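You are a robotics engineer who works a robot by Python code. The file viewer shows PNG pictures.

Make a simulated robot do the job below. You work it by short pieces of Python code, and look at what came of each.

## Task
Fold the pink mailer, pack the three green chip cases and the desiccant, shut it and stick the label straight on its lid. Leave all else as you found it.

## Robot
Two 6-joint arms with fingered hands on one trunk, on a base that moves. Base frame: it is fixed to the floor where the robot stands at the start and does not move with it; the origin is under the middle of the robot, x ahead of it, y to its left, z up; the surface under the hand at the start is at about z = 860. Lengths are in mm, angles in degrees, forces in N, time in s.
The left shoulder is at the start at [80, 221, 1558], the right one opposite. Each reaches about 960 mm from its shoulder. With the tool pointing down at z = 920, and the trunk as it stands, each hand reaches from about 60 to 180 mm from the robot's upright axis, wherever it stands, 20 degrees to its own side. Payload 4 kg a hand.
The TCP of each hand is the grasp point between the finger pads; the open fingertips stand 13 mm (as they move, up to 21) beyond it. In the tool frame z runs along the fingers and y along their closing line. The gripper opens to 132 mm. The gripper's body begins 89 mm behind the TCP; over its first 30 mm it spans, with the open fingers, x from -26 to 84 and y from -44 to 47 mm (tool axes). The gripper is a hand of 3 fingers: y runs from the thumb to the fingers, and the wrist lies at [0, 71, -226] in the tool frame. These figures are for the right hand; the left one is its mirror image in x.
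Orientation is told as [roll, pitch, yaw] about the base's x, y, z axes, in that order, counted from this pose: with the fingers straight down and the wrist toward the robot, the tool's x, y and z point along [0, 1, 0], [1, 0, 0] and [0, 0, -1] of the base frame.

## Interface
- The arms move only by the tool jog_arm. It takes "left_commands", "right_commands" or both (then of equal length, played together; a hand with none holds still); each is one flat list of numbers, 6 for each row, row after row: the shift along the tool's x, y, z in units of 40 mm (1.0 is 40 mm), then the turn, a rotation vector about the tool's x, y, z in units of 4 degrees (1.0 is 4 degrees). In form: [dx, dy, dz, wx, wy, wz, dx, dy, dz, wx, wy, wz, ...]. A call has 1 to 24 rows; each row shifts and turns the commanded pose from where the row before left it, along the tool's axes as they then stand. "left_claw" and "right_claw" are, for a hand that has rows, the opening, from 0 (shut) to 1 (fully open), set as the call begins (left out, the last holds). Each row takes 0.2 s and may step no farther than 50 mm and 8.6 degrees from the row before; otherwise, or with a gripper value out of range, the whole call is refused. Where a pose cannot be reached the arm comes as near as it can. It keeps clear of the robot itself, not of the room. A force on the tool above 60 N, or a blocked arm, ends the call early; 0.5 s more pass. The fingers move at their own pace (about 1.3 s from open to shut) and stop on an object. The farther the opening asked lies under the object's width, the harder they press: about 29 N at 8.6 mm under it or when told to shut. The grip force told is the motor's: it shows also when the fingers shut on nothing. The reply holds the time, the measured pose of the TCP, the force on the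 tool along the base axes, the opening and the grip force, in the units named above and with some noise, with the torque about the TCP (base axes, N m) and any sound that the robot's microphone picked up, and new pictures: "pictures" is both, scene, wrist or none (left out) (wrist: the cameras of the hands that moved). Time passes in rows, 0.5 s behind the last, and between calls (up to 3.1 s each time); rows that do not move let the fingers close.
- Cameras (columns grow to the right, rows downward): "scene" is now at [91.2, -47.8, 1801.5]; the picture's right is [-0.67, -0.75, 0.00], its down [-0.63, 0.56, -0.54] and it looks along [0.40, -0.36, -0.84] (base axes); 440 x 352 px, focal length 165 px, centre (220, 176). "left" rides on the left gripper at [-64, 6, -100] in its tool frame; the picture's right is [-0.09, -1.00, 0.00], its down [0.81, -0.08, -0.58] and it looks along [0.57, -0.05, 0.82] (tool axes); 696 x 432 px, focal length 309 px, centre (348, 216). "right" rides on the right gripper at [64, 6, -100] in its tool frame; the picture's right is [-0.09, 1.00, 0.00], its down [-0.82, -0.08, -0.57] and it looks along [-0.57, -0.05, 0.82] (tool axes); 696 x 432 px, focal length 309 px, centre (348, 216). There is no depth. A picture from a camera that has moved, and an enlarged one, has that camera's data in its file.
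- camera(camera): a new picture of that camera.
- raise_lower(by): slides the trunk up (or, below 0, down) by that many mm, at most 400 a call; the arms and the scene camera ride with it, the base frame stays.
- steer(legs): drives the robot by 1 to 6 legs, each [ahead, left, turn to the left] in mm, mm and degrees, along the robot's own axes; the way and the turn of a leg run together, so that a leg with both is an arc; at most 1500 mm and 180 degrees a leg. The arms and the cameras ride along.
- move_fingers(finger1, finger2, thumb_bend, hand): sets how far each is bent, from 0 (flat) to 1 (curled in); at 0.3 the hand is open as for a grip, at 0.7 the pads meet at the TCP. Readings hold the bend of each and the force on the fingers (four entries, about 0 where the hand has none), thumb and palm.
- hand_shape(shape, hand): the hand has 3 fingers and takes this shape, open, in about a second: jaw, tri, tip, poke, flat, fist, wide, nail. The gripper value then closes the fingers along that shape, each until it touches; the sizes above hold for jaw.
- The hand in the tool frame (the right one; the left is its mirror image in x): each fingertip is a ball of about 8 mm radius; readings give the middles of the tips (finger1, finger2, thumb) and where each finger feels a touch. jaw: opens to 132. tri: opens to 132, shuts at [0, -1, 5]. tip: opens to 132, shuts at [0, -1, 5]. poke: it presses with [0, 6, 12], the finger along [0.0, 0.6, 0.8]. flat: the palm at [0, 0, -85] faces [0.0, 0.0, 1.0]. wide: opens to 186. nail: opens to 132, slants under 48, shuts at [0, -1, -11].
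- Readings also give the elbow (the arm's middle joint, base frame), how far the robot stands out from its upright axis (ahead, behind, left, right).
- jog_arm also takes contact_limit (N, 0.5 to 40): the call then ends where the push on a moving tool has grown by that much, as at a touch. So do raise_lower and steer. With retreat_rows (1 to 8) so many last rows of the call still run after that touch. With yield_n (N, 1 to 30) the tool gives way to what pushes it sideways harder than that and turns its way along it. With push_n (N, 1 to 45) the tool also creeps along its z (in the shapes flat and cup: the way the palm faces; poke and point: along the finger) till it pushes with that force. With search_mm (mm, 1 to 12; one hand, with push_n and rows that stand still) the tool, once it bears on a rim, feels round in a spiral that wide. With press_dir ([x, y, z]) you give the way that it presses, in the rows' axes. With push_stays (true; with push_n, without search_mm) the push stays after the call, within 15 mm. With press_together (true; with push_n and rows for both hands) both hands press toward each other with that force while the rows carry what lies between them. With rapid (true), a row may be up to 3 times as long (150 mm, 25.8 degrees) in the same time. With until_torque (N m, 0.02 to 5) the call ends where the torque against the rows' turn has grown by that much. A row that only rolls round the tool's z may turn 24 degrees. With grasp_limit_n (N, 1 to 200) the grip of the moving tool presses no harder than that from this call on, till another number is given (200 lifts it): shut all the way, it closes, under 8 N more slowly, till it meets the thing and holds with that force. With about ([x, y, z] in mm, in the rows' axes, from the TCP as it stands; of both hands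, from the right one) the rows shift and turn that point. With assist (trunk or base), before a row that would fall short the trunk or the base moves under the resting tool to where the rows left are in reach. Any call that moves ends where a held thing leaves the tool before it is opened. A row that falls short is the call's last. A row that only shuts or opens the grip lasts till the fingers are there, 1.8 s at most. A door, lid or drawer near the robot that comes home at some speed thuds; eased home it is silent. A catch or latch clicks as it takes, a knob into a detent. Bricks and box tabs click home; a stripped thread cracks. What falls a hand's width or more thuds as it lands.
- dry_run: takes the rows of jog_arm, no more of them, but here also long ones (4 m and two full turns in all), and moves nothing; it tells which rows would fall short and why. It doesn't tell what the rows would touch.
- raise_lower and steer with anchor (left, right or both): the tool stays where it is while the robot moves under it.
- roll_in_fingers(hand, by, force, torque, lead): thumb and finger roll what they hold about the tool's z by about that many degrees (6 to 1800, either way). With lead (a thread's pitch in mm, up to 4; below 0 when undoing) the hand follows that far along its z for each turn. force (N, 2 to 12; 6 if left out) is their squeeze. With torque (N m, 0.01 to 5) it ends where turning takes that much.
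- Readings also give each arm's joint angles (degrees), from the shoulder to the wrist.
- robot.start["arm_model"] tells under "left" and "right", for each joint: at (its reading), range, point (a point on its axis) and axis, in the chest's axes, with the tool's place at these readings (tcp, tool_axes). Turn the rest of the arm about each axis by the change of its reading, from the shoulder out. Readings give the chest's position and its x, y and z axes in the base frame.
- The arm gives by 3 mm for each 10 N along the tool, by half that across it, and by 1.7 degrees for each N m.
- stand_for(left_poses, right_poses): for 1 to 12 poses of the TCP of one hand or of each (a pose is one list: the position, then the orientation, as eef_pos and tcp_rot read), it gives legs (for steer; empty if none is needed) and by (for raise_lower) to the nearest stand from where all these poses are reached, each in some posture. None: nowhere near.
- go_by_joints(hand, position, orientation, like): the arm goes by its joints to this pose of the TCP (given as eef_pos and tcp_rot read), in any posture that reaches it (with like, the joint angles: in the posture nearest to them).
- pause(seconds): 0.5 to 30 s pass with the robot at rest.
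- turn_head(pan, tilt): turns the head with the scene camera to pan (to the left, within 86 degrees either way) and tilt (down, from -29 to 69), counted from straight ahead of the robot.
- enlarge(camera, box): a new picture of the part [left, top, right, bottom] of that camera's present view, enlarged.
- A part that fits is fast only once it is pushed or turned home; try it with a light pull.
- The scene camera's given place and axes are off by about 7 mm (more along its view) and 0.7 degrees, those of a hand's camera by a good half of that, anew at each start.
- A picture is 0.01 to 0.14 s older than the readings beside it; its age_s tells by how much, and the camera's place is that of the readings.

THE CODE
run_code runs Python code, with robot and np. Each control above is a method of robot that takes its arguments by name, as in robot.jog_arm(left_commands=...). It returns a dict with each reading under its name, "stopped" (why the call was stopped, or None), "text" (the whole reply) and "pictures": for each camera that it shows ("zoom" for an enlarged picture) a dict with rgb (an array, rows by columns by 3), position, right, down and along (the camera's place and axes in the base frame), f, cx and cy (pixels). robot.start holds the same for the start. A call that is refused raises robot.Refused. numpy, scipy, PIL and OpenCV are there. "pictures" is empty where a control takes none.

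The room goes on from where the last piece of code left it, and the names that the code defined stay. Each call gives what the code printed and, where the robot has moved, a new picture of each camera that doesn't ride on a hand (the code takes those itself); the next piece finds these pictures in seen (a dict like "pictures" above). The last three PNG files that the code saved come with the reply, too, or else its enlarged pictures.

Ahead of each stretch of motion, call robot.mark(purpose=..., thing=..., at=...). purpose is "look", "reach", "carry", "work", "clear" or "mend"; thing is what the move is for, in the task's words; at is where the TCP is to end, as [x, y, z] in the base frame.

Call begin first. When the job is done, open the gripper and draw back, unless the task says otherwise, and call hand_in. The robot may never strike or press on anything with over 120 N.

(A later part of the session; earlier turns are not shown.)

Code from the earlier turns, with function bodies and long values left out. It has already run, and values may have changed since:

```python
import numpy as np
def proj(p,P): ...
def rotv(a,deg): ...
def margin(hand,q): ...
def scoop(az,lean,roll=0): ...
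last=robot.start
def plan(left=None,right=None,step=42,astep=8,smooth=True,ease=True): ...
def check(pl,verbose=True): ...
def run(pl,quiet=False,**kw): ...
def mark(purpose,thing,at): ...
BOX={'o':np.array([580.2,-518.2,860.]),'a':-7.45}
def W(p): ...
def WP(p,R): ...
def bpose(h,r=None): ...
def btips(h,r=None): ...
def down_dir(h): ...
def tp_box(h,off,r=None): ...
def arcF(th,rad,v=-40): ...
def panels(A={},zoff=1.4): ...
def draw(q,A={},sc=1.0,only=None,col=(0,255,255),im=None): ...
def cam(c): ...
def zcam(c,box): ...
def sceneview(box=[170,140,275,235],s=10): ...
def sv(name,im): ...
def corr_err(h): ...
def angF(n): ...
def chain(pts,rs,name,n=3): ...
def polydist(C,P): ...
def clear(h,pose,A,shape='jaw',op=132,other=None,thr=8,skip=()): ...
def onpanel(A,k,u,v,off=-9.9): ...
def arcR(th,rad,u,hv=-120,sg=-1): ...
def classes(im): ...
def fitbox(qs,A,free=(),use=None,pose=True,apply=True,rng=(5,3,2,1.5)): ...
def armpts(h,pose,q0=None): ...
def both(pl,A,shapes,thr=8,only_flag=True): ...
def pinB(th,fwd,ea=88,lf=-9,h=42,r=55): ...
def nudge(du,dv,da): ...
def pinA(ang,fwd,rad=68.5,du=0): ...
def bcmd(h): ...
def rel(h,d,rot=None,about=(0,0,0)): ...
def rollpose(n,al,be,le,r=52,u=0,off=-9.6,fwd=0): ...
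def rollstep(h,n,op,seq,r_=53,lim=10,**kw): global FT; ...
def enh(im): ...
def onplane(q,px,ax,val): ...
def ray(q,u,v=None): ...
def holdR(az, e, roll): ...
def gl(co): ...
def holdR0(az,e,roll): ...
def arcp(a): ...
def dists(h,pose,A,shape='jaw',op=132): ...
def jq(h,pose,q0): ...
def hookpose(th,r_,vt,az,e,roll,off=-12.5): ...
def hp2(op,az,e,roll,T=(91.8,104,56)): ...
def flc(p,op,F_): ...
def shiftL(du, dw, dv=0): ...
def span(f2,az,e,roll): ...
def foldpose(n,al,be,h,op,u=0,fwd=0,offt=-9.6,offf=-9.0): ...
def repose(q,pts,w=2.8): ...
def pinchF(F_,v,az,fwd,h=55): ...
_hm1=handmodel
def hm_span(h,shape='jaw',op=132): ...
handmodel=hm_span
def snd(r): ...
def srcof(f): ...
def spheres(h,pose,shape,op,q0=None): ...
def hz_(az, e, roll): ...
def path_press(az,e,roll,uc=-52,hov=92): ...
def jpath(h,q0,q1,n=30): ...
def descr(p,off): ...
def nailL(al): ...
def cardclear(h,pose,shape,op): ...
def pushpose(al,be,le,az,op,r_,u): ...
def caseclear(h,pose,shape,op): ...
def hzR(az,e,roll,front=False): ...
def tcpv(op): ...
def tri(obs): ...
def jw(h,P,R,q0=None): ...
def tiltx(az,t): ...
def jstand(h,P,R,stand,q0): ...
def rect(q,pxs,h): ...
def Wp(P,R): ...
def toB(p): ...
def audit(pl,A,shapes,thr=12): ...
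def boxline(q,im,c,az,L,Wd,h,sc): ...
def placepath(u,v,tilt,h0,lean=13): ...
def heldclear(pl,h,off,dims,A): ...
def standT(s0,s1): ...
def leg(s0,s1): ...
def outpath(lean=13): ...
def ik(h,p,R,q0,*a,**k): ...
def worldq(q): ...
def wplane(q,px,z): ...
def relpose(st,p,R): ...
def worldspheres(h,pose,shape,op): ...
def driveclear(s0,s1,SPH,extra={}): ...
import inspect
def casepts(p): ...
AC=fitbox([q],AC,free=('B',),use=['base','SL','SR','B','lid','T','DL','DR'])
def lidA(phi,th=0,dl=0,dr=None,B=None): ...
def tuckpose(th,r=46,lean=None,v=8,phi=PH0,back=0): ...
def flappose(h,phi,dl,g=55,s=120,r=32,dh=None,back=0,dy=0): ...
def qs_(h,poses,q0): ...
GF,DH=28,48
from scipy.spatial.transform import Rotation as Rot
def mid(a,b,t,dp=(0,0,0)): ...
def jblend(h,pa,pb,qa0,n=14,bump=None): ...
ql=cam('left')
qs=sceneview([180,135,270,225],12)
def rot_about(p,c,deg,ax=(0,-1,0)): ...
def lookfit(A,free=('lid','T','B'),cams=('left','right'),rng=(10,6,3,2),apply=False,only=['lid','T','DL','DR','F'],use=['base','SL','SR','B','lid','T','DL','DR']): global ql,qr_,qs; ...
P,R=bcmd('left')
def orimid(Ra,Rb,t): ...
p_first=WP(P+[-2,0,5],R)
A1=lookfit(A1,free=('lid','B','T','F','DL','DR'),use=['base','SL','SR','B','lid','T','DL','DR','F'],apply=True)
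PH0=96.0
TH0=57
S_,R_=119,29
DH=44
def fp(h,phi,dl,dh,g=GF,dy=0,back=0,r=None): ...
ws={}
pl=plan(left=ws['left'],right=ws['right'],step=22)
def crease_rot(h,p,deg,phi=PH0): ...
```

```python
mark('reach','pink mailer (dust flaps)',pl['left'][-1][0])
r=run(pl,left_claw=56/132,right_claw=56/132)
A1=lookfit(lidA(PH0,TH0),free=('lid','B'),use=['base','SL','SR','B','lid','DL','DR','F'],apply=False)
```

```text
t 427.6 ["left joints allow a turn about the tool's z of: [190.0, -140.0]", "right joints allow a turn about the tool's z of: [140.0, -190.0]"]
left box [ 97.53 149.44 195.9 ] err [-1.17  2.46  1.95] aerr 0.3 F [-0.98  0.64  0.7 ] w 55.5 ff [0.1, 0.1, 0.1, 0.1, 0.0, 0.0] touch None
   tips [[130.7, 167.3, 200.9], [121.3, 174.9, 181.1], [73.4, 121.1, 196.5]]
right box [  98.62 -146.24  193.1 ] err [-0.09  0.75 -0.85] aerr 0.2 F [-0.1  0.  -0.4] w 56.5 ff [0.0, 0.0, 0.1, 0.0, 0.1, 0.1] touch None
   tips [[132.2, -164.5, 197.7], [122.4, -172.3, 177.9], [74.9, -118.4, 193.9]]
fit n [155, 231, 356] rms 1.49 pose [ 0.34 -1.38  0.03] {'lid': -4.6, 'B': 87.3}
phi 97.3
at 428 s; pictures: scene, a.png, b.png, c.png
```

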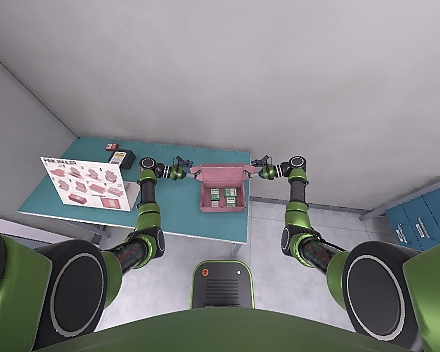

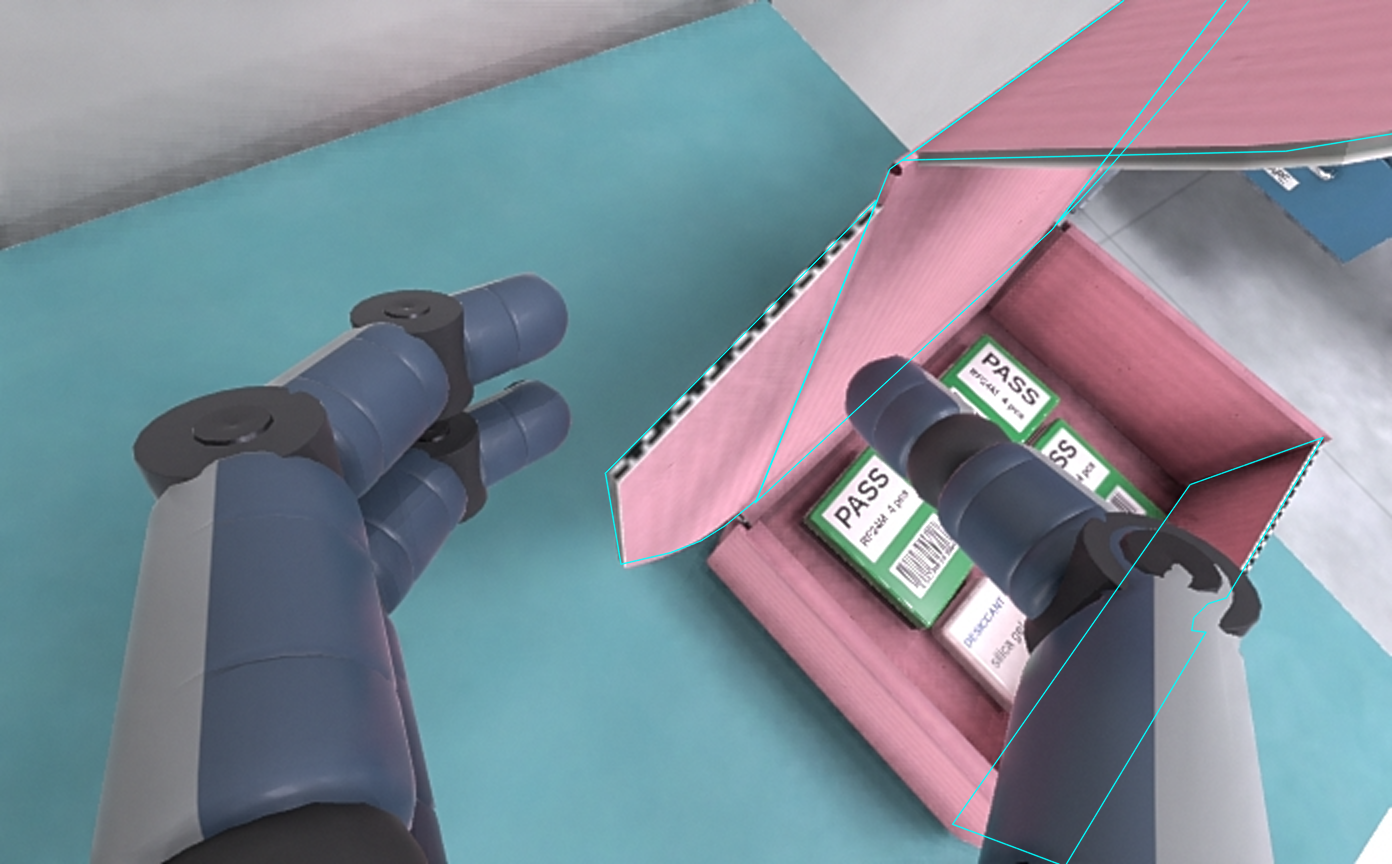

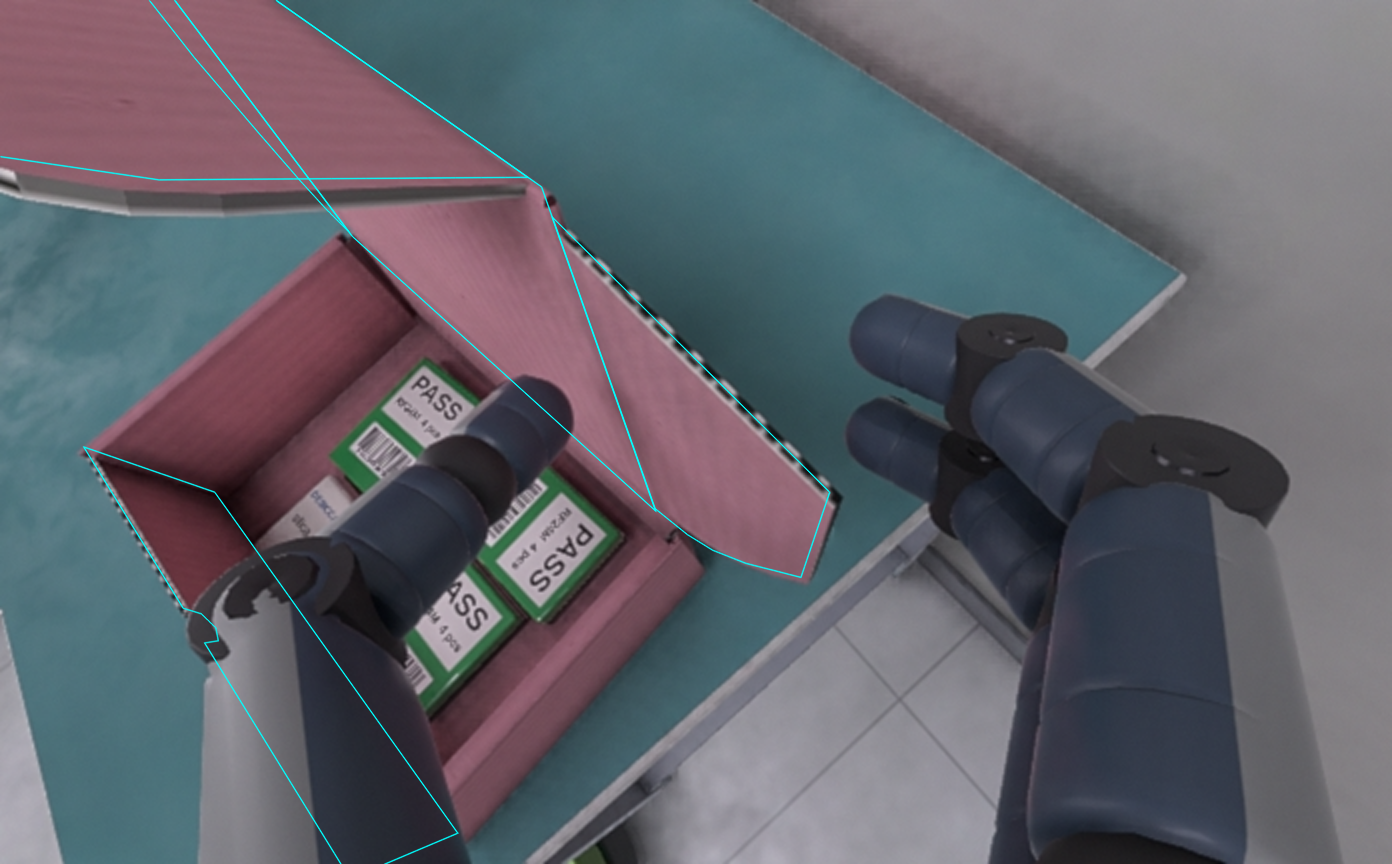

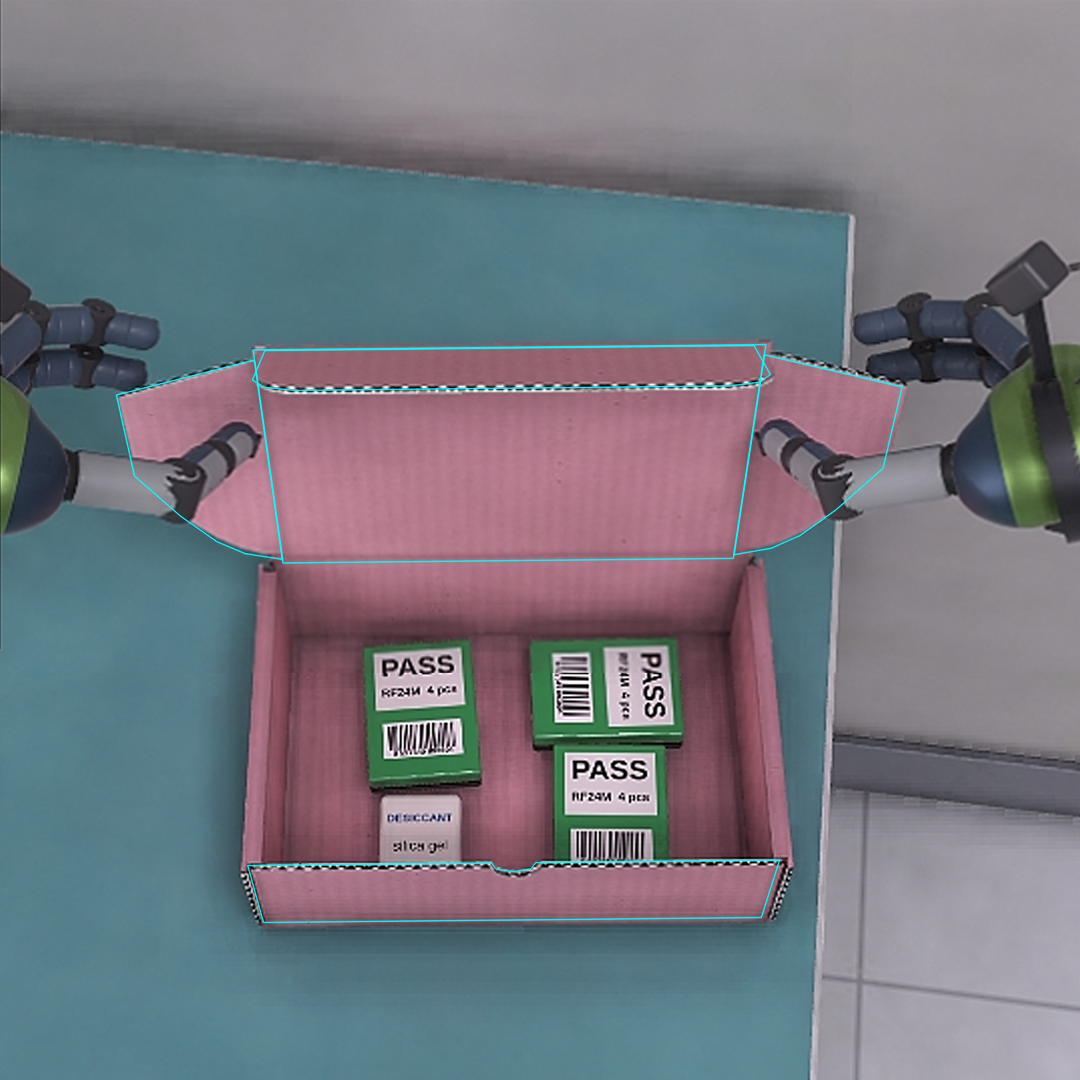

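```python
BOX['o']=W([0.3,-1.2,0])
OFF={'left':np.array([-1,2.2,1.5]),'right':np.array([0,0.6,-0.7])}
def Wo(h,p): return WP(p[0]-OFF[h],p[1])
pl={}
for h in ('left','right'):
    b=fp(h,PH0,0,DH,dy=-4)
    pl[h]=[Wo(h,b)]*2+[Wo(h,crease_rot(h,b,a)) for a in (3,9,17,25,33,41,47,49,49)]
check(pl)
mark('work','pink mailer (dust flaps)',Wo('left',fp('left',PH0,99,99))[0])
r=run(pl,left_claw=19/132,right_claw=19/132)
for h in pl: print(r[h+'_bend'],r[h+'_finger_force'],r[h+'_torque'],r[h+'_fingertips'])
A1=lookfit(lidA(PH0,TH0,42),free=('lid','B','DL','DR'),use=['base','SL','SR','B','lid','DL','DR','F'],apply=False)
```

```text
left 11 margins [10, 10, 13, 19, 27, 36, 46, 43, 42, 41, 41] end q [ -5.38  -9.03   0.   105.2   46.4  -47.37  60.31]
right 11 margins [9, 9, 11, 17, 25, 34, 44, 44, 42, 41, 41] end q [ -3.89  -8.56   0.   105.18  48.06 -49.8   58.13]
t 430.3 ["left joints allow a turn about the tool's z of: [290.0, -50.0]", "right joints allow a turn about the tool's z of: [50.0, -280.0]"]
left box [ 72.6  135.51 195.2 ] err [-0.68  2.4  -0.02] aerr 0.3 F [-0.63  1.73  0.4 ] w 19.6 ff [0.2, 1.8, 0.0, 0.0, 1.0, 0.0] touch [None, [13.9, 25.6, -9.1], [-5.3, -16.7, 13.4]]
   tips [[82.2, 152.9, 202.4], [70.4, 155.4, 182.0], [75.0, 120.0, 193.8]]
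right box [  73.23 -136.73  198.6 ] err [ 0.95 -0.82  1.18] aerr 0.3 F [-0.06 -1.4  -0.1 ] w 19.2 ff [0.0, 1.9, 0.0, 0.1, 0.1, 0.0] touch [None, [-14.3, 22.0, -7.6], None]
   tips [[83.0, -153.5, 205.6], [69.3, -154.5, 186.4], [77.0, -120.7, 195.9]]
[0.65, 0.62, 0.65] 2.6 [-0.01, -0.03, -0.09] [[-11.7, 16.9, 4.7], [11.7, 19.9, 6.4], [0.2, -15.6, 2.1]]
[0.65, 0.64, 0.65] 2.7 [0.0, -0.04, 0.05] [[11.7, 16.3, 5.0], [-11.9, 17.9, 4.3], [-0.6, -16.2, 3.9]]
fit n [139, 160, 295] rms 1.33 pose [-3.53  0.07  0.1 ] {'lid': -4.8, 'B': 86.3, 'DL': 42.7, 'DR': 45.7}
phi 98.5
at 430 s; pictures: scene, a.png, b.png, c.png
```

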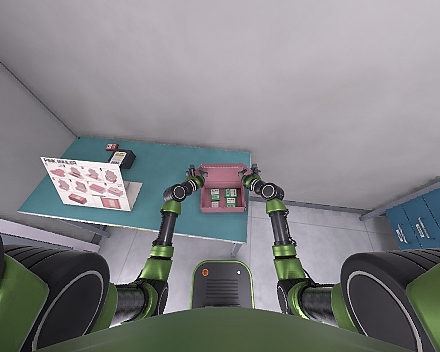

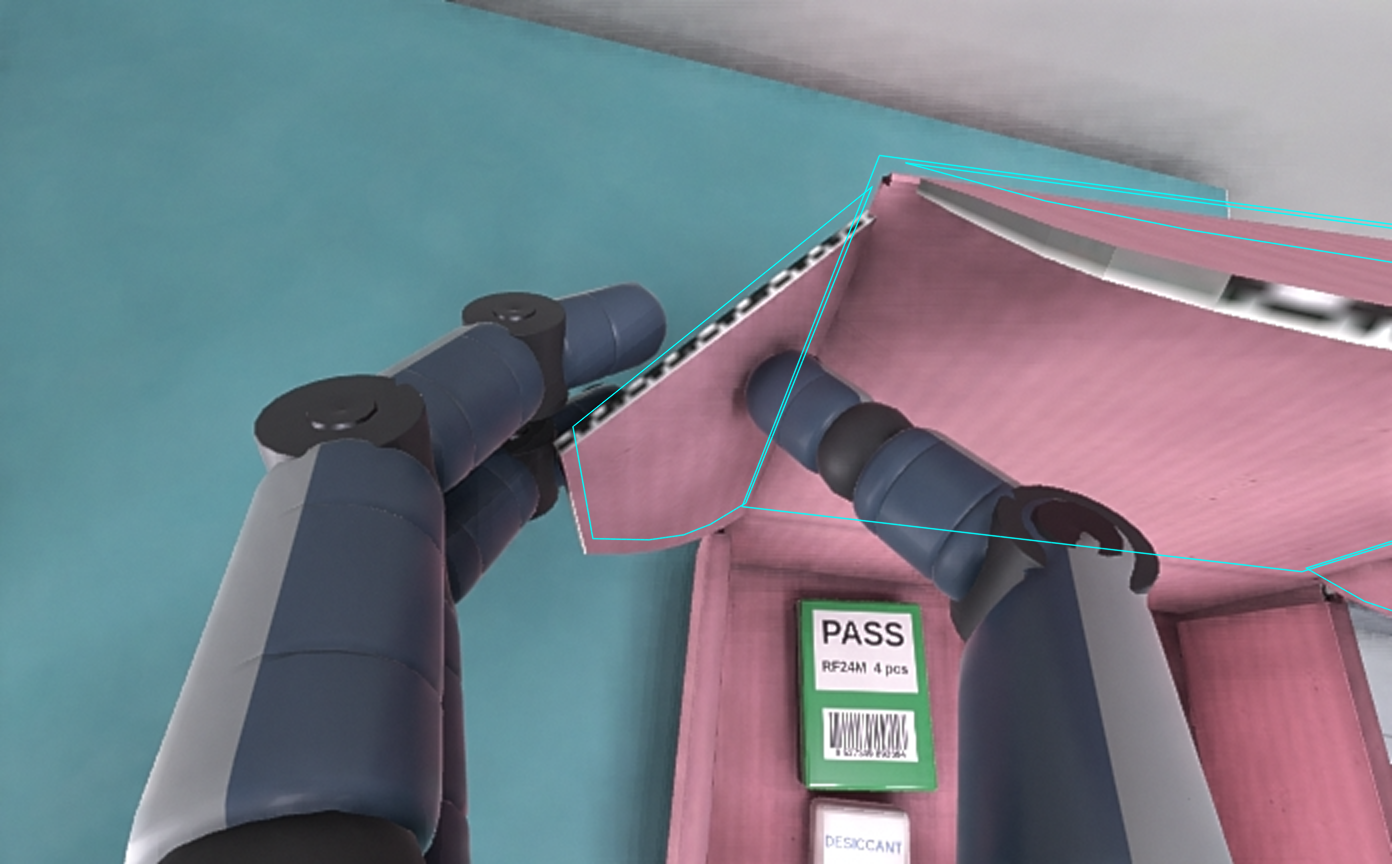

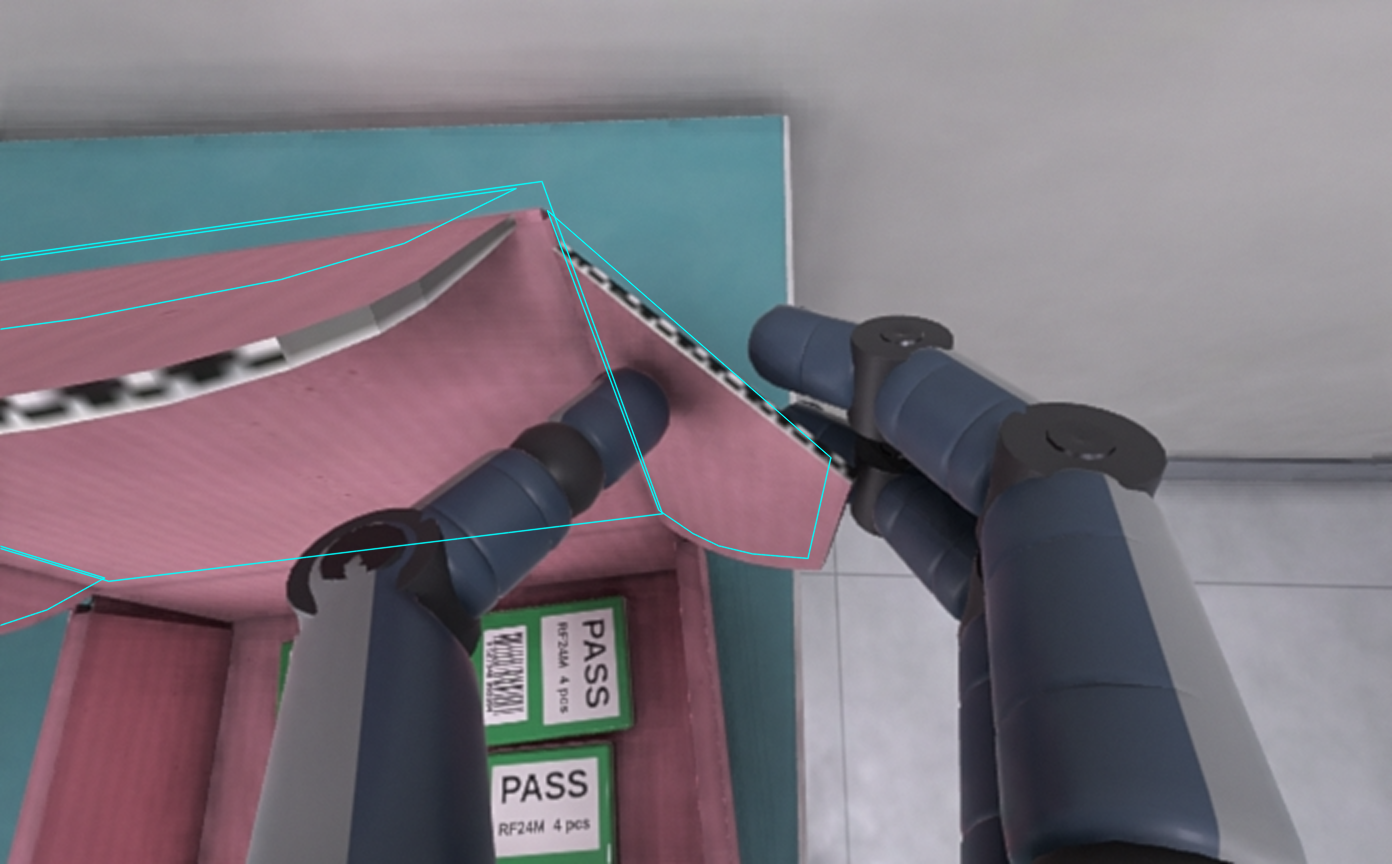

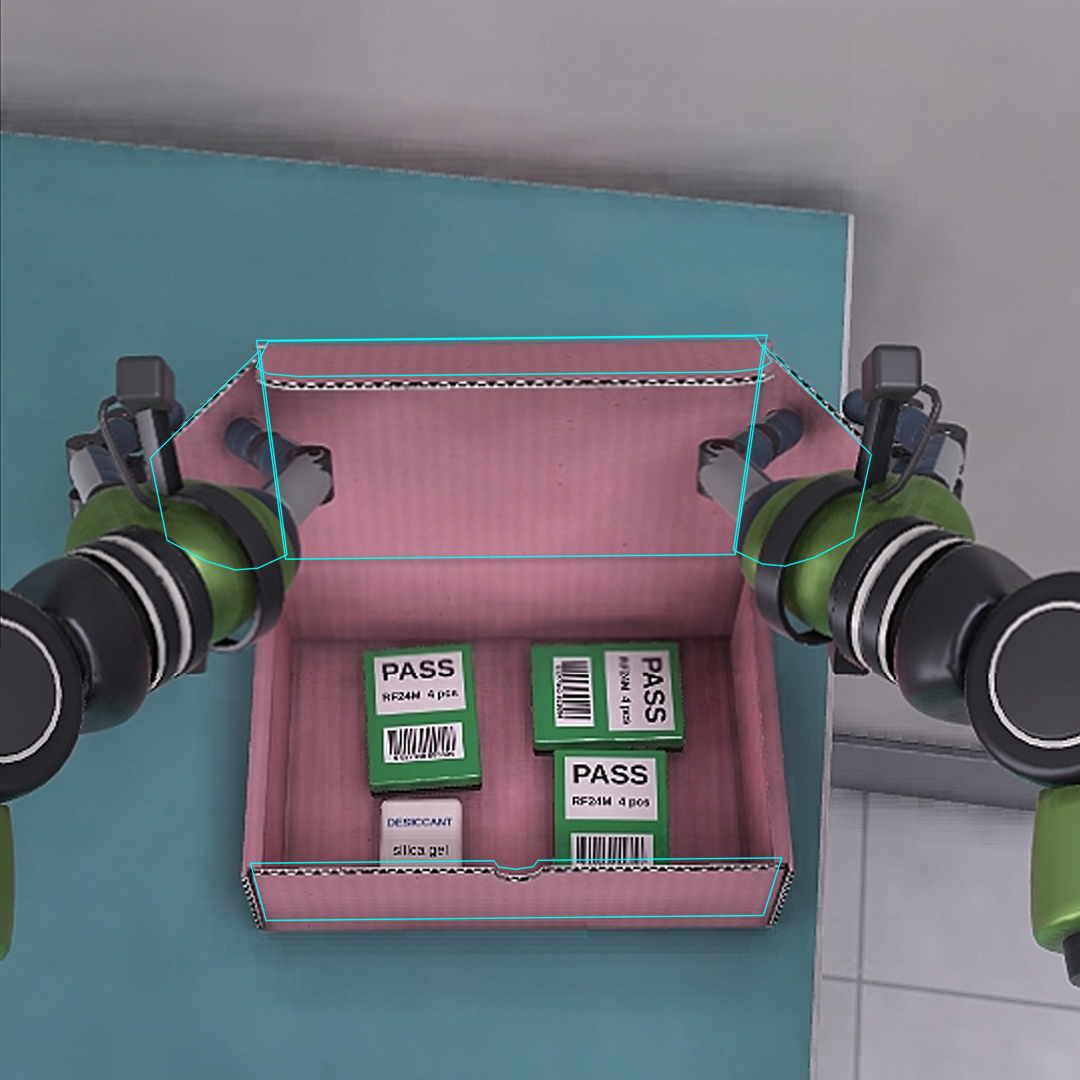

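```python
BOX['o']=W([-3.3,0,0]); 
pl={}
for h,sg in (('left',1),('right',-1)):
    p0=bpose(h); pe=fp(h,97,98,96,dy=3,r=41)
    c=onpanel(lidA(97),'lid',152+S_,sg*112,0)
    def pol(p): d=p-c; return np.hypot(d[0],d[1]),np.arctan2(-d[0],sg*d[1]),d[2]
    a0=np.array(pol(p0[0])); a1=np.array(pol(pe[0])); print(h,a0,a1)
    rows=[]
    for t in (0.1,0.28,0.48,0.68,0.86,1,1,1):
        rr,an,dz=a0*(1-t)+a1*t
        rows.append(Wo(h,(c+[-rr*np.sin(an),sg*rr*np.cos(an),dz],orimid(bcmd(h)[1],pe[1],t))))
    pl[h]=rows
check(pl); both(pl,lambda t:lidA(97,TH0,45+53*min(1,t*7/5)),{'left':('jaw',8),'right':('jaw',8)},thr=6)
r=run(pl,left_claw=0,right_claw=0,grasp_limit_n=14)
for h in pl: print(r[h+'_bend'],r[h+'_finger_force'],r[h+'_torque'],r[h+'_fingertips'])
A1=lookfit(lidA(PH0,TH0,96),free=('lid','B','DL','DR'),use=['base','SL','SR','B','lid','DL','DR','F'],apply=False)
```

```text
left [33.72  0.8   3.54] [44.54  1.77  7.49]
right [34.14  0.76  6.94] [44.54  1.77  7.49]
left 8 margins [41, 40, 40, 39, 39, 39, 39, 39] end q [-13.62 -10.78   0.   107.7   35.09 -41.47  74.09]
right 8 margins [41, 40, 39, 39, 38, 38, 38, 38] end q [-11.9  -10.68   0.   108.02  37.81 -43.69  70.77]
0 {'left': ['DL-f2 -10'], 'right': ['DR-f2 -7']} L-R th th 155
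1 {'left': ['DL-f2tip -5'], 'right': ['DR-f2tip -2']} L-R th th 146
2 {'left': ['DL-f2tip -5'], 'right': ['DR-f2tip -2']} L-R th th 133
3 {'left': ['DL-f2tip -4'], 'right': ['DR-f2tip -1']} L-R th th 118
4 {'left': ['DL-f2tip -4'], 'right': ['DR-f2tip -1']} L-R th th 103
5 {'left': ['DL-f1tip -2'], 'right': ['DR-f1tip 1']} L-R palm palm 90
6 {'left': ['DL-f1tip -2'], 'right': ['DR-f1tip 1']} L-R palm palm 90
7 {'left': ['DL-f1tip -2'], 'right': ['DR-f1tip 1']} L-R palm palm 90
t 432.6 ["left joints allow a turn about the tool's z of: [300.0, -40.0]", "right joints allow a turn about the tool's z of: [40.0, -300.0]"]
left box [ 57.52 103.62 197.1 ] err [ 0.15  2.43 -0.55] aerr 0.5 F [ 0.21  3.88 -0.92] w 8.2 ff [7.4, 3.0, 0.0, 0.0, 6.2, 0.0] touch [[-11.9, 2.8, 2.8], [11.0, 3.5, 4.0], [0.0, 0.3, 0.7]]
   tips [[65.1, 113.9, 205.4], [52.2, 112.9, 185.5], [59.4, 96.9, 195.4]]
right box [  55.05 -105.65  197.9 ] err [-1.31 -1.65 -1.95] aerr 0.2 F [ 0.48 -4.11  0.3 ] w 8.4 ff [6.8, 3.3, 0.1, 0.0, 6.0, 0.1] touch [[11.7, 4.8, 4.6], [-12.0, 4.7, 3.7], [0.4, 0.6, 1.3]]
   tips [[63.2, -116.2, 205.5], [49.3, -115.3, 186.6], [56.8, -100.1, 197.3]]
[0.7, 0.7, 0.76] 13.8 [-0.05, -0.04, 0.07] [[-11.6, 9.6, 2.4], [12.1, 9.6, 3.0], [0.6, -6.9, 1.9]]
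[0.7, 0.69, 0.69] 14.1 [0.01, -0.03, -0.09] [[11.4, 9.7, 3.2], [-12.0, 10.1, 2.7], [0.2, -5.7, 1.3]]
fit n [61, 86, 265] rms 1.30 pose [-1.44 -0.07 -0.35] {'lid': -9.7, 'B': 91.7, 'DL': 109.0, 'DR': 106.7}
phi 98.1
at 433 s; pictures: scene, a.png, b.png, c.png
```

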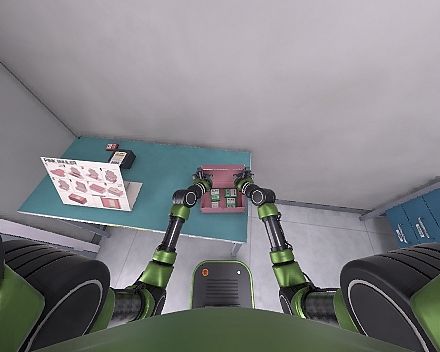

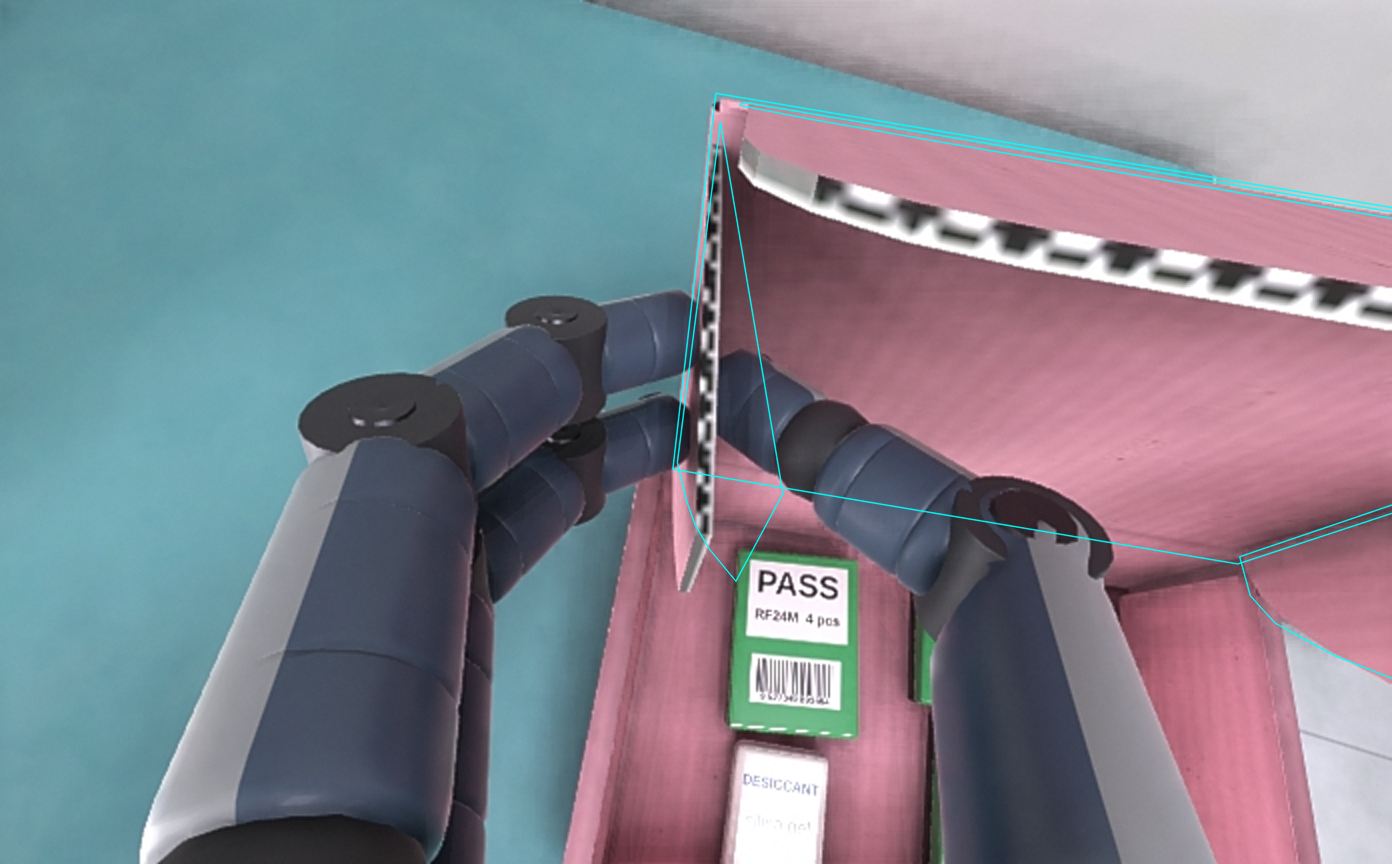

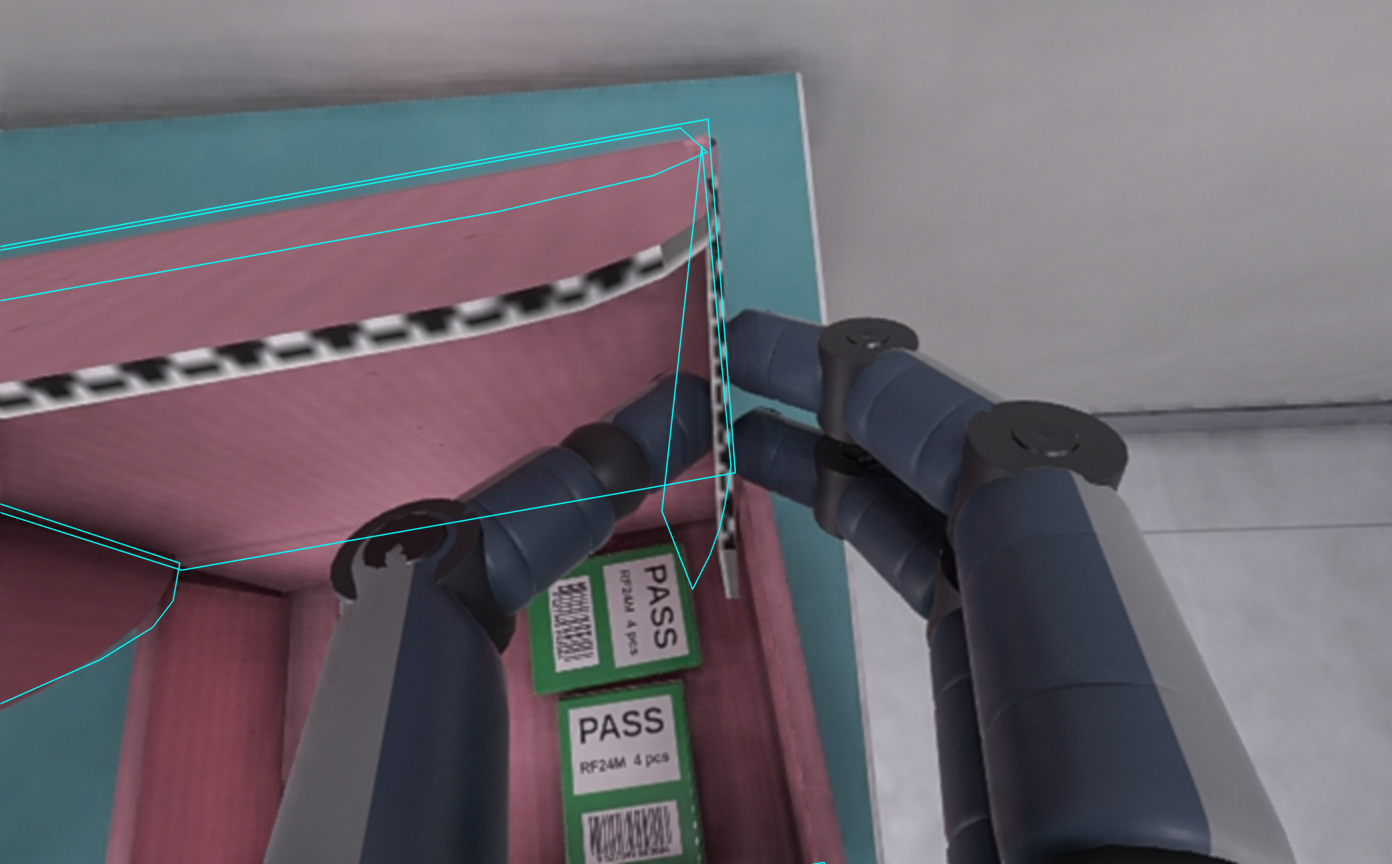

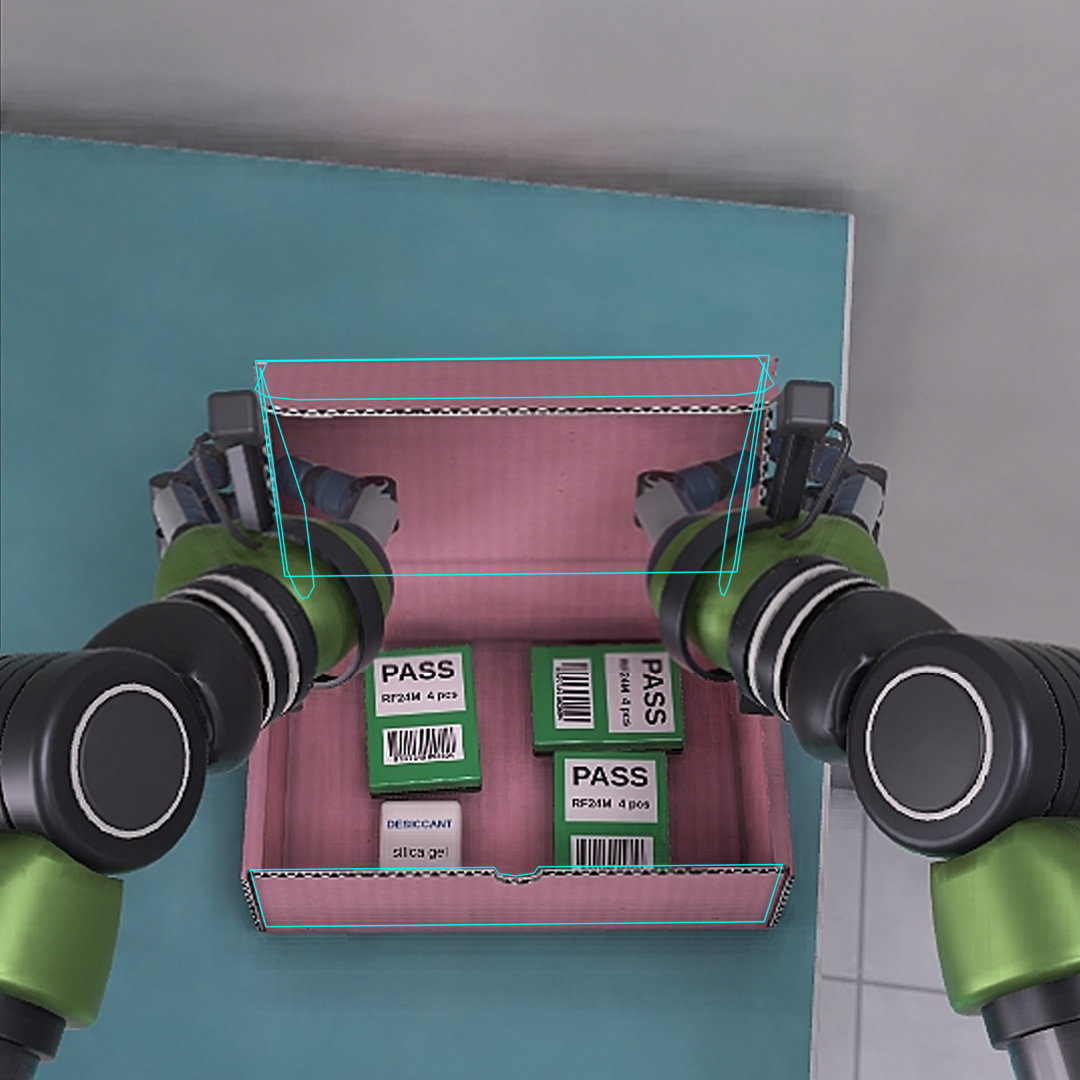

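```python
BOX['o']=W([-1.4,0,0]); BOX['a']-=0.3
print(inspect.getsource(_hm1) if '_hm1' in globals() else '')
nm,C,rad=handmodel('right','jaw',40)
for n,c,r_ in zip(nm,C,rad): print(n,c.round(),round(r_,1),end=' | ')
```

```text
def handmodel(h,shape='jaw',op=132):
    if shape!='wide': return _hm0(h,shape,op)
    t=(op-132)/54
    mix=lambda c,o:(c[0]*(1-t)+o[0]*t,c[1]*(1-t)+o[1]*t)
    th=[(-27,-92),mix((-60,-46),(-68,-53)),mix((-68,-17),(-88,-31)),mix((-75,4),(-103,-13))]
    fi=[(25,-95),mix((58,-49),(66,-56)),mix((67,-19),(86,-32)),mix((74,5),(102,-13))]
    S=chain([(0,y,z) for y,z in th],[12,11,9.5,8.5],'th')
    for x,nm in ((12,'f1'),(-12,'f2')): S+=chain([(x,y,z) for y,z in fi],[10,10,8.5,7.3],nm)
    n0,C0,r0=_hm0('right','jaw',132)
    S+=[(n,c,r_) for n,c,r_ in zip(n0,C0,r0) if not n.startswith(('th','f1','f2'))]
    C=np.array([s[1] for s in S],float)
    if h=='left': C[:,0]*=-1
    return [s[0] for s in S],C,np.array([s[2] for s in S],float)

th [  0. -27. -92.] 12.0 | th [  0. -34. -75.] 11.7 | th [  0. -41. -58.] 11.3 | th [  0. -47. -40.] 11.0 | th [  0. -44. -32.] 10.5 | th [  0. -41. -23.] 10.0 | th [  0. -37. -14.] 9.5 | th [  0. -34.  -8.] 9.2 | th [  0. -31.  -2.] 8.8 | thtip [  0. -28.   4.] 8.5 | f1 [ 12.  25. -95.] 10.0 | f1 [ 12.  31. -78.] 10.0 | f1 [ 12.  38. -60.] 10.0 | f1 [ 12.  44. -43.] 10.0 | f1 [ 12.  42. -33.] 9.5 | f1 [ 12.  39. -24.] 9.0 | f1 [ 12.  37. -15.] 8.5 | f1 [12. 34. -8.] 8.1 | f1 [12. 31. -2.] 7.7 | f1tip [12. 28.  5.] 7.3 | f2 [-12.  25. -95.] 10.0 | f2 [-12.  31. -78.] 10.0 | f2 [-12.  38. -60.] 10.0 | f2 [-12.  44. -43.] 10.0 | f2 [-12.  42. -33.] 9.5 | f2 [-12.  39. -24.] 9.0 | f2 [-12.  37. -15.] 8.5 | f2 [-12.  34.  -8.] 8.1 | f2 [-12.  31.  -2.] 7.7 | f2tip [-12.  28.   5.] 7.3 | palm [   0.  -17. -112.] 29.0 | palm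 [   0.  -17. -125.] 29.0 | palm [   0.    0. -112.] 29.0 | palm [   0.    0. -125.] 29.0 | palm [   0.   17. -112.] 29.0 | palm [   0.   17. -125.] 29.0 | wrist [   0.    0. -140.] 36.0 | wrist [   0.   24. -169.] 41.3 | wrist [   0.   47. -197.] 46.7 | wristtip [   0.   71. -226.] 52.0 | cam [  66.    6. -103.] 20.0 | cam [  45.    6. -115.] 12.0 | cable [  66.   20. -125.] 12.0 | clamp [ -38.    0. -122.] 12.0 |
at 433 s; pictures: none, as the robot has not moved
```

```python
def polys(states):
    out=[]
    for A in states:
        Pn=panels(A,zoff=0)[0]; out+= [(k,Pn[k]) for k in ('lid','T','DR','DL')]
    return out
STS=[lidA(35,57,87,B=89),lidA(35,108,87,B=89),lidA(27,105,88,B=89),lidA(19,100,88,B=89)]
PLY=polys(STS); PF=panels(AC,zoff=0)[0]
Rflap=scoop(-90,0); Rflap=np.stack([np.cross([0,-1,0],[1,0,0]),[0,-1,0],[1,0,0]],1).astype(float)
res=[]
import itertools
qf=np.array([-14,-10,0,70,150,-60,-75.])
for op in (24,45):
  nm,C0,rad=handmodel('right','jaw',op); nm=np.array(nm)
  for tipn in ('thtip','f1tip','f2tip'):
    it=np.where(nm==tipn)[0][0]
    for yaw in (0,15,30,45,60):
      for pitch in (30,45,60,75):
        for roll in (-90,-60,-30,0,30,60,90):
            R=rotv([0,0,1],yaw)@rotv([0,1,0],pitch)@Rflap@rotv([0,0,1],roll)
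            tip=np.array([-45,-122.8,75.7+rad[it]]); P=tip-R@C0[it]; C=P+C0@R.T
            oth=np.linalg.norm(C0-C0[it],axis=1)>9
            d1=min((polydist(C,Q)-rad-1.4)[oth].min() for k,Q in PLY)
            if d1<1.5: continue
            d2=min((polydist(C,PF[k])-rad-1.4)[oth].min() for k in ('SR','PR','F'))
            if d2<3 or (C[:,2]-rad).min()<10: continue
            link=C[it-3]-C[it]; ang=np.degrees(np.arccos(link[2]/np.linalg.norm(link)))
            res.append((op,tipn,yaw,pitch,roll,round(d1,1),round(d2,1),round(ang),round(np.degrees(Rot.from_matrix(R@Rflap.T).magnitude())),(P,R)))
print(len(res))
out=[]
for t in res:
    if t[7]<50:
        q,e=jq('right',t[-1],[-10,0,0,100,30,-80,40]); m=margin('right',q) if e<1e-2 else -99
        if m>12: out.append(t[:-1]+(round(m),q.round().astype(int).tolist()))
for o in sorted(out,key=lambda o:o[8])[:45]: print(o)
```

```text
43
(45, 'f1tip', 30, 45, -30, np.float64(6.1), np.float64(5.7), 38, 66, 27, [4, -15, 0, 98, 40, -88, 9])
(45, 'f1tip', 15, 60, -30, np.float64(4.0), np.float64(3.5), 26, 71, 25, [-5, -12, 0, 102, 34, -90, 41])
(45, 'f1tip', 45, 60, 0, np.float64(6.9), np.float64(4.8), 37, 74, 12, [4, -7, 0, 96, 47, -103, 35])
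(45, 'f1tip', 45, 45, -30, np.float64(7.0), np.float64(9.0), 38, 76, 14, [8, -9, 0, 94, 36, -101, -5])
(45, 'f1tip', 30, 60, -30, np.float64(4.7), np.float64(9.5), 26, 78, 14, [-1, -9, 0, 99, 33, -101, 25])
(45, 'f1tip', 15, 60, -60, np.float64(1.7), np.float64(11.1), 15, 89, 15, [-8, -10, 0, 102, 18, -100, 19])
(45, 'thtip', 60, 45, 90, np.float64(1.5), np.float64(12.0), 21, 91, 35, [21, -8, 0, 79, 88, -80, 72])
(45, 'thtip', 60, 30, 90, np.float64(4.1), np.float64(9.9), 36, 94, 24, [24, -2, 0, 60, 101, -91, 58])
(45, 'f1tip', 45, 45, -60, np.float64(4.6), np.float64(7.1), 28, 96, 19, [5, -9, 0, 96, 19, -96, -27])
(45, 'f1tip', 60, 30, -60, np.float64(7.6), np.float64(5.1), 42, 97, 22, [14, -5, 0, 84, 27, -93, -56])
(24, 'f1tip', 30, 30, -90, np.float64(1.8), np.float64(9.8), 28, 104, 47, [1, -19, 0, 100, 11, -64, -34])
(45, 'f1tip', 30, 30, -90, np.float64(2.6), np.float64(10.8), 38, 104, 47, [1, -19, 0, 99, 12, -63, -35])
(24, 'f1tip', 60, 45, -60, np.float64(4.1), np.float64(7.8), 23, 107, 13, [6, -3, 0, 91, 16, -102, -43])
(45, 'f1tip', 60, 45, -60, np.float64(5.1), np.float64(7.8), 28, 107, 14, [7, -4, 0, 91, 15, -101, -44])
(24, 'f1tip', 45, 30, -90, np.float64(3.3), np.float64(9.3), 28, 112, 44, [8, -14, 0, 96, 17, -71, -57])
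(45, 'f1tip', 45, 30, -90, np.float64(4.5), np.float64(9.3), 38, 112, 46, [8, -14, 0, 95, 17, -69, -58])
(24, 'f1tip', 60, 30, -90, np.float64(4.5), np.float64(5.2), 28, 120, 38, [11, -8, 0, 90, 19, -77, -75])
(45, 'f1tip', 45, 45, -90, np.float64(2.3), np.float64(9.3), 23, 120, 30, [2, -11, 0, 99, 4, -85, -47])
(45, 'f1tip', 60, 30, -90, np.float64(5.9), np.float64(5.2), 38, 120, 39, [12, -7, 0, 89, 20, -76, -76])
(45, 'f1tip', 60, 45, -90, np.float64(3.2), np.float64(5.2), 23, 129, 29, [5, -6, 0, 95, 4, -86, -65])
at 433 s; pictures: none, as the robot has not moved
```

```python
def pinchpt(h): 
    t=np.array(btips(h)); return (t[0]+t[1])/4+t[2]/2
H0=np.array([84.5,0,73.5])
def lowerpose(h,a,p0,pc,hu,rot):
    sh=np.array([hu-H0[0],0,0]); Rr=rotv([0,-1,0],a); c=H0+Rr@(pc-H0)+sh
    Rh=rotv([0,-1,0],rot); return (c+Rh@(p0[0]-pc),Rh@p0[1])
pl={}; pcs={h:pinchpt(h) for h in ('left','right')}; print(pcs)
pm=(pcs['left']+pcs['right'])/2; print('alpha',np.degrees(np.arctan2(pm[2]-73.5,H0[0]-pm[0])),np.hypot(pm[2]-73.5,H0[0]-pm[0]))
AS=[2,6,12,18,24,30,36,42,48,53,57,59.5,60.5]
RS=np.interp(AS,[0,24,40,61],[0,22,31,36])
for h in pcs:
    p0=bcmd(h); pl[h]=[WP(*lowerpose(h,a,p0,pcs[h],np.interp(a,[0,25],[84.5,80]),ro)) for a,ro in zip(AS,RS)]
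check(pl)
both(pl,lambda t:lidA(96-np.interp(t*12,range(13),AS),TH0,96,B=np.interp(t,[0,.35],[86,89.6])),{'left':('jaw',3),'right':('jaw',3)},thr=14)
print([toB(p)[0].round().tolist() for p in pl['left']])
```

```text
{'left': array([ 59.87, 105.47, 195.46]), 'right': array([  58.5 , -107.62,  196.66])}
alpha 78.32927001010395 125.14873750193468
left 13 margins [39, 39, 41, 44, 45, 38, 21, 11, 6, 3, 0, 0, 0] end q [-24.59 -18.17   0.    73.64 164.59 -38.07 -75.36]
right 13 margins [38, 39, 41, 43, 44, 44, 31, 21, 15, 11, 9, 7, 7] end q [-20.94 -18.78   0.    74.43 156.75 -39.   -69.36]
0 {'left': ['DL-f2tip -6'], 'right': ['DR-f1tip -3']} L-R palm palm 90
1 {'left': ['DL-f2tip -6'], 'right': ['DR-f1tip -3']} L-R palm palm 90
2 {'left': ['DL-f1tip -6'], 'right': ['DR-f1tip -3']} L-R palm palm 90
3 {'left': ['DL-f1tip -6'], 'right': ['DR-f1tip -3']} L-R palm palm 90
4 {'left': ['DL-f1tip -6'], 'right': ['DR-f1tip -3']} L-R palm palm 90
5 {'left': ['DL-f1tip -6'], 'right': ['DR-f1tip -4']} L-R palm palm 90
6 {'left': ['DL-f1tip -6'], 'right': ['DR-f1tip -4']} L-R palm palm 90
7 {'left': ['DL-f1tip -6'], 'right': ['DR-f1tip -4']} L-R palm palm 90
8 {'left': ['DL-f1tip -6'], 'right': ['DR-f1tip -4']} L-R palm palm 90
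9 {'left': ['DL-f1tip -6'], 'right': ['DR-f1tip -4']} L-R palm palm 90
10 {'left': ['DL-f1tip -6'], 'right': ['DR-f1tip -4']} L-R palm palm 90
11 {'left': ['T-th 13', 'DL-f1tip -6'], 'right': ['T-th 12', 'DR-f1tip -4']} L-R palm palm 90
12 {'left': ['T-th 12', 'DL-f1tip -6'], 'right': ['T-th 11', 'DR-f1tip -4']} L-R palm palm 90
[[54.0, 101.0, 197.0], [44.0, 101.0, 194.0], [31.0, 101.0, 190.0], [18.0, 101.0, 184.0], [6.0, 101.0, 176.0], [-5.0, 101.0, 168.0], [-14.0, 101.0, 159.0], [-22.0, 101.0, 149.0], [-30.0, 101.0, 138.0], [-35.0, 101.0, 128.0], [-38.0, 101.0, 120.0], [-40.0, 101.0, 115.0], [-41.0, 101.0, 113.0]]
at 433 s; pictures: none, as the robot has not moved
```

```python
def lowerpose(h,a,p0,pc,hu,rot,yaw=0):
    sg=1 if h=='left' else -1
    sh=np.array([hu-H0[0],0,0]); Rr=rotv([0,-1,0],a); c=H0+Rr@(pc-H0)+sh
    Rh=rotv([0,0,-sg],yaw)@rotv([0,-1,0],rot); return (c+Rh@(p0[0]-pc),Rh@p0[1])
for endrot,yw in ((36,10),(31,10),(31,14),(28,10)):
    RS=np.interp(AS,[0,22,40,61],[0,19,endrot-4,endrot]); YS=np.interp(AS,[0,15,45],[0,2,yw])
    for h in pcs:
        p0=bcmd(h); pl[h]=[WP(*lowerpose(h,a,p0,pcs[h],np.interp(a,[0,25],[84.5,80]),ro,y_)) for a,ro,y_ in zip(AS,RS,YS)]
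    print(endrot,yw); check(pl)
    for h in pl:
        p=toB(pl[h][-1]); print('  ',h,[clear(h,(p[0]-p[1][:,2]*b+OFF[h],p[1]),lidA(35.5,TH0,88,B=89.6),'jaw',op,thr=12,skip=('DL','DR')) for b,op in ((0,3),(0,24),(20,24),(40,24),(65,24))])
```

```text
36 10
left 13 margins [39, 39, 41, 43, 44, 44, 44, 40, 37, 34, 32, 31, 30] end q [-11.25 -18.4    0.    73.76 133.52 -48.24 -51.35]
right 13 margins [38, 39, 40, 43, 44, 44, 44, 44, 43, 40, 37, 36, 36] end q [ -7.53 -18.54   0.    74.24 127.93 -50.95 -47.68]
   left [['T-th 11'], ['T-th 11'], ['T-th 10'], ['T-th 12'], []]
   right [[], [], ['T-th 12'], [], []]
31 10
left 13 margins [39, 39, 41, 43, 44, 43, 43, 43, 43, 42, 39, 37, 36] end q [-11.24 -20.52   0.    79.55 127.05 -42.69 -41.99]
right 13 margins [38, 39, 40, 43, 44, 43, 43, 43, 43, 44, 44, 43, 42] end q [ -7.54 -20.6    0.    79.95 121.48 -45.89 -38.3 ]
   left [['T-th 6'], ['T-th 7'], ['T-th 6'], ['T-th 6'], ['T-th 8']]
   right [['T-th 8'], ['T-th 8'], ['T-th 7'], ['T-th 8'], ['T-th 9']]
31 14
left 13 margins [39, 39, 41, 43, 44, 44, 43, 44, 44, 44, 45, 45, 45] end q [ -6.1  -20.     0.    79.2  118.12 -49.22 -35.92]
right 13 margins [38, 39, 40, 43, 44, 44, 43, 44, 44, 45, 45, 45, 46] end q [ -2.58 -19.9    0.    79.49 113.66 -52.63 -33.3 ]
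   left [['T-th 6'], ['T-th 6'], ['T-th 5'], ['T-th 6'], ['T-th 8']]
   right [['T-th 8'], ['T-th 7'], ['T-th 7'], ['T-th 8'], ['T-th 9']]
28 10
left 13 margins [39, 39, 41, 43, 44, 43, 43, 43, 43, 43, 43, 42, 41] end q [-11.22 -21.55   0.    82.73 122.24 -39.81 -35.51]
right 13 margins [38, 39, 40, 43, 44, 43, 43, 43, 43, 43, 43, 44, 44] end q [ -7.56 -21.6    0.    83.09 116.86 -43.3  -31.98]
   left [['T-th 3'], ['T-th 3'], ['T-th 3'], ['T-th 3'], ['T-th 4']]
   right [['T-th 4'], ['T-th 4'], ['T-th 4'], ['T-th 4'], ['T-th 6']]
at 433 s; pictures: none, as the robot has not moved
```

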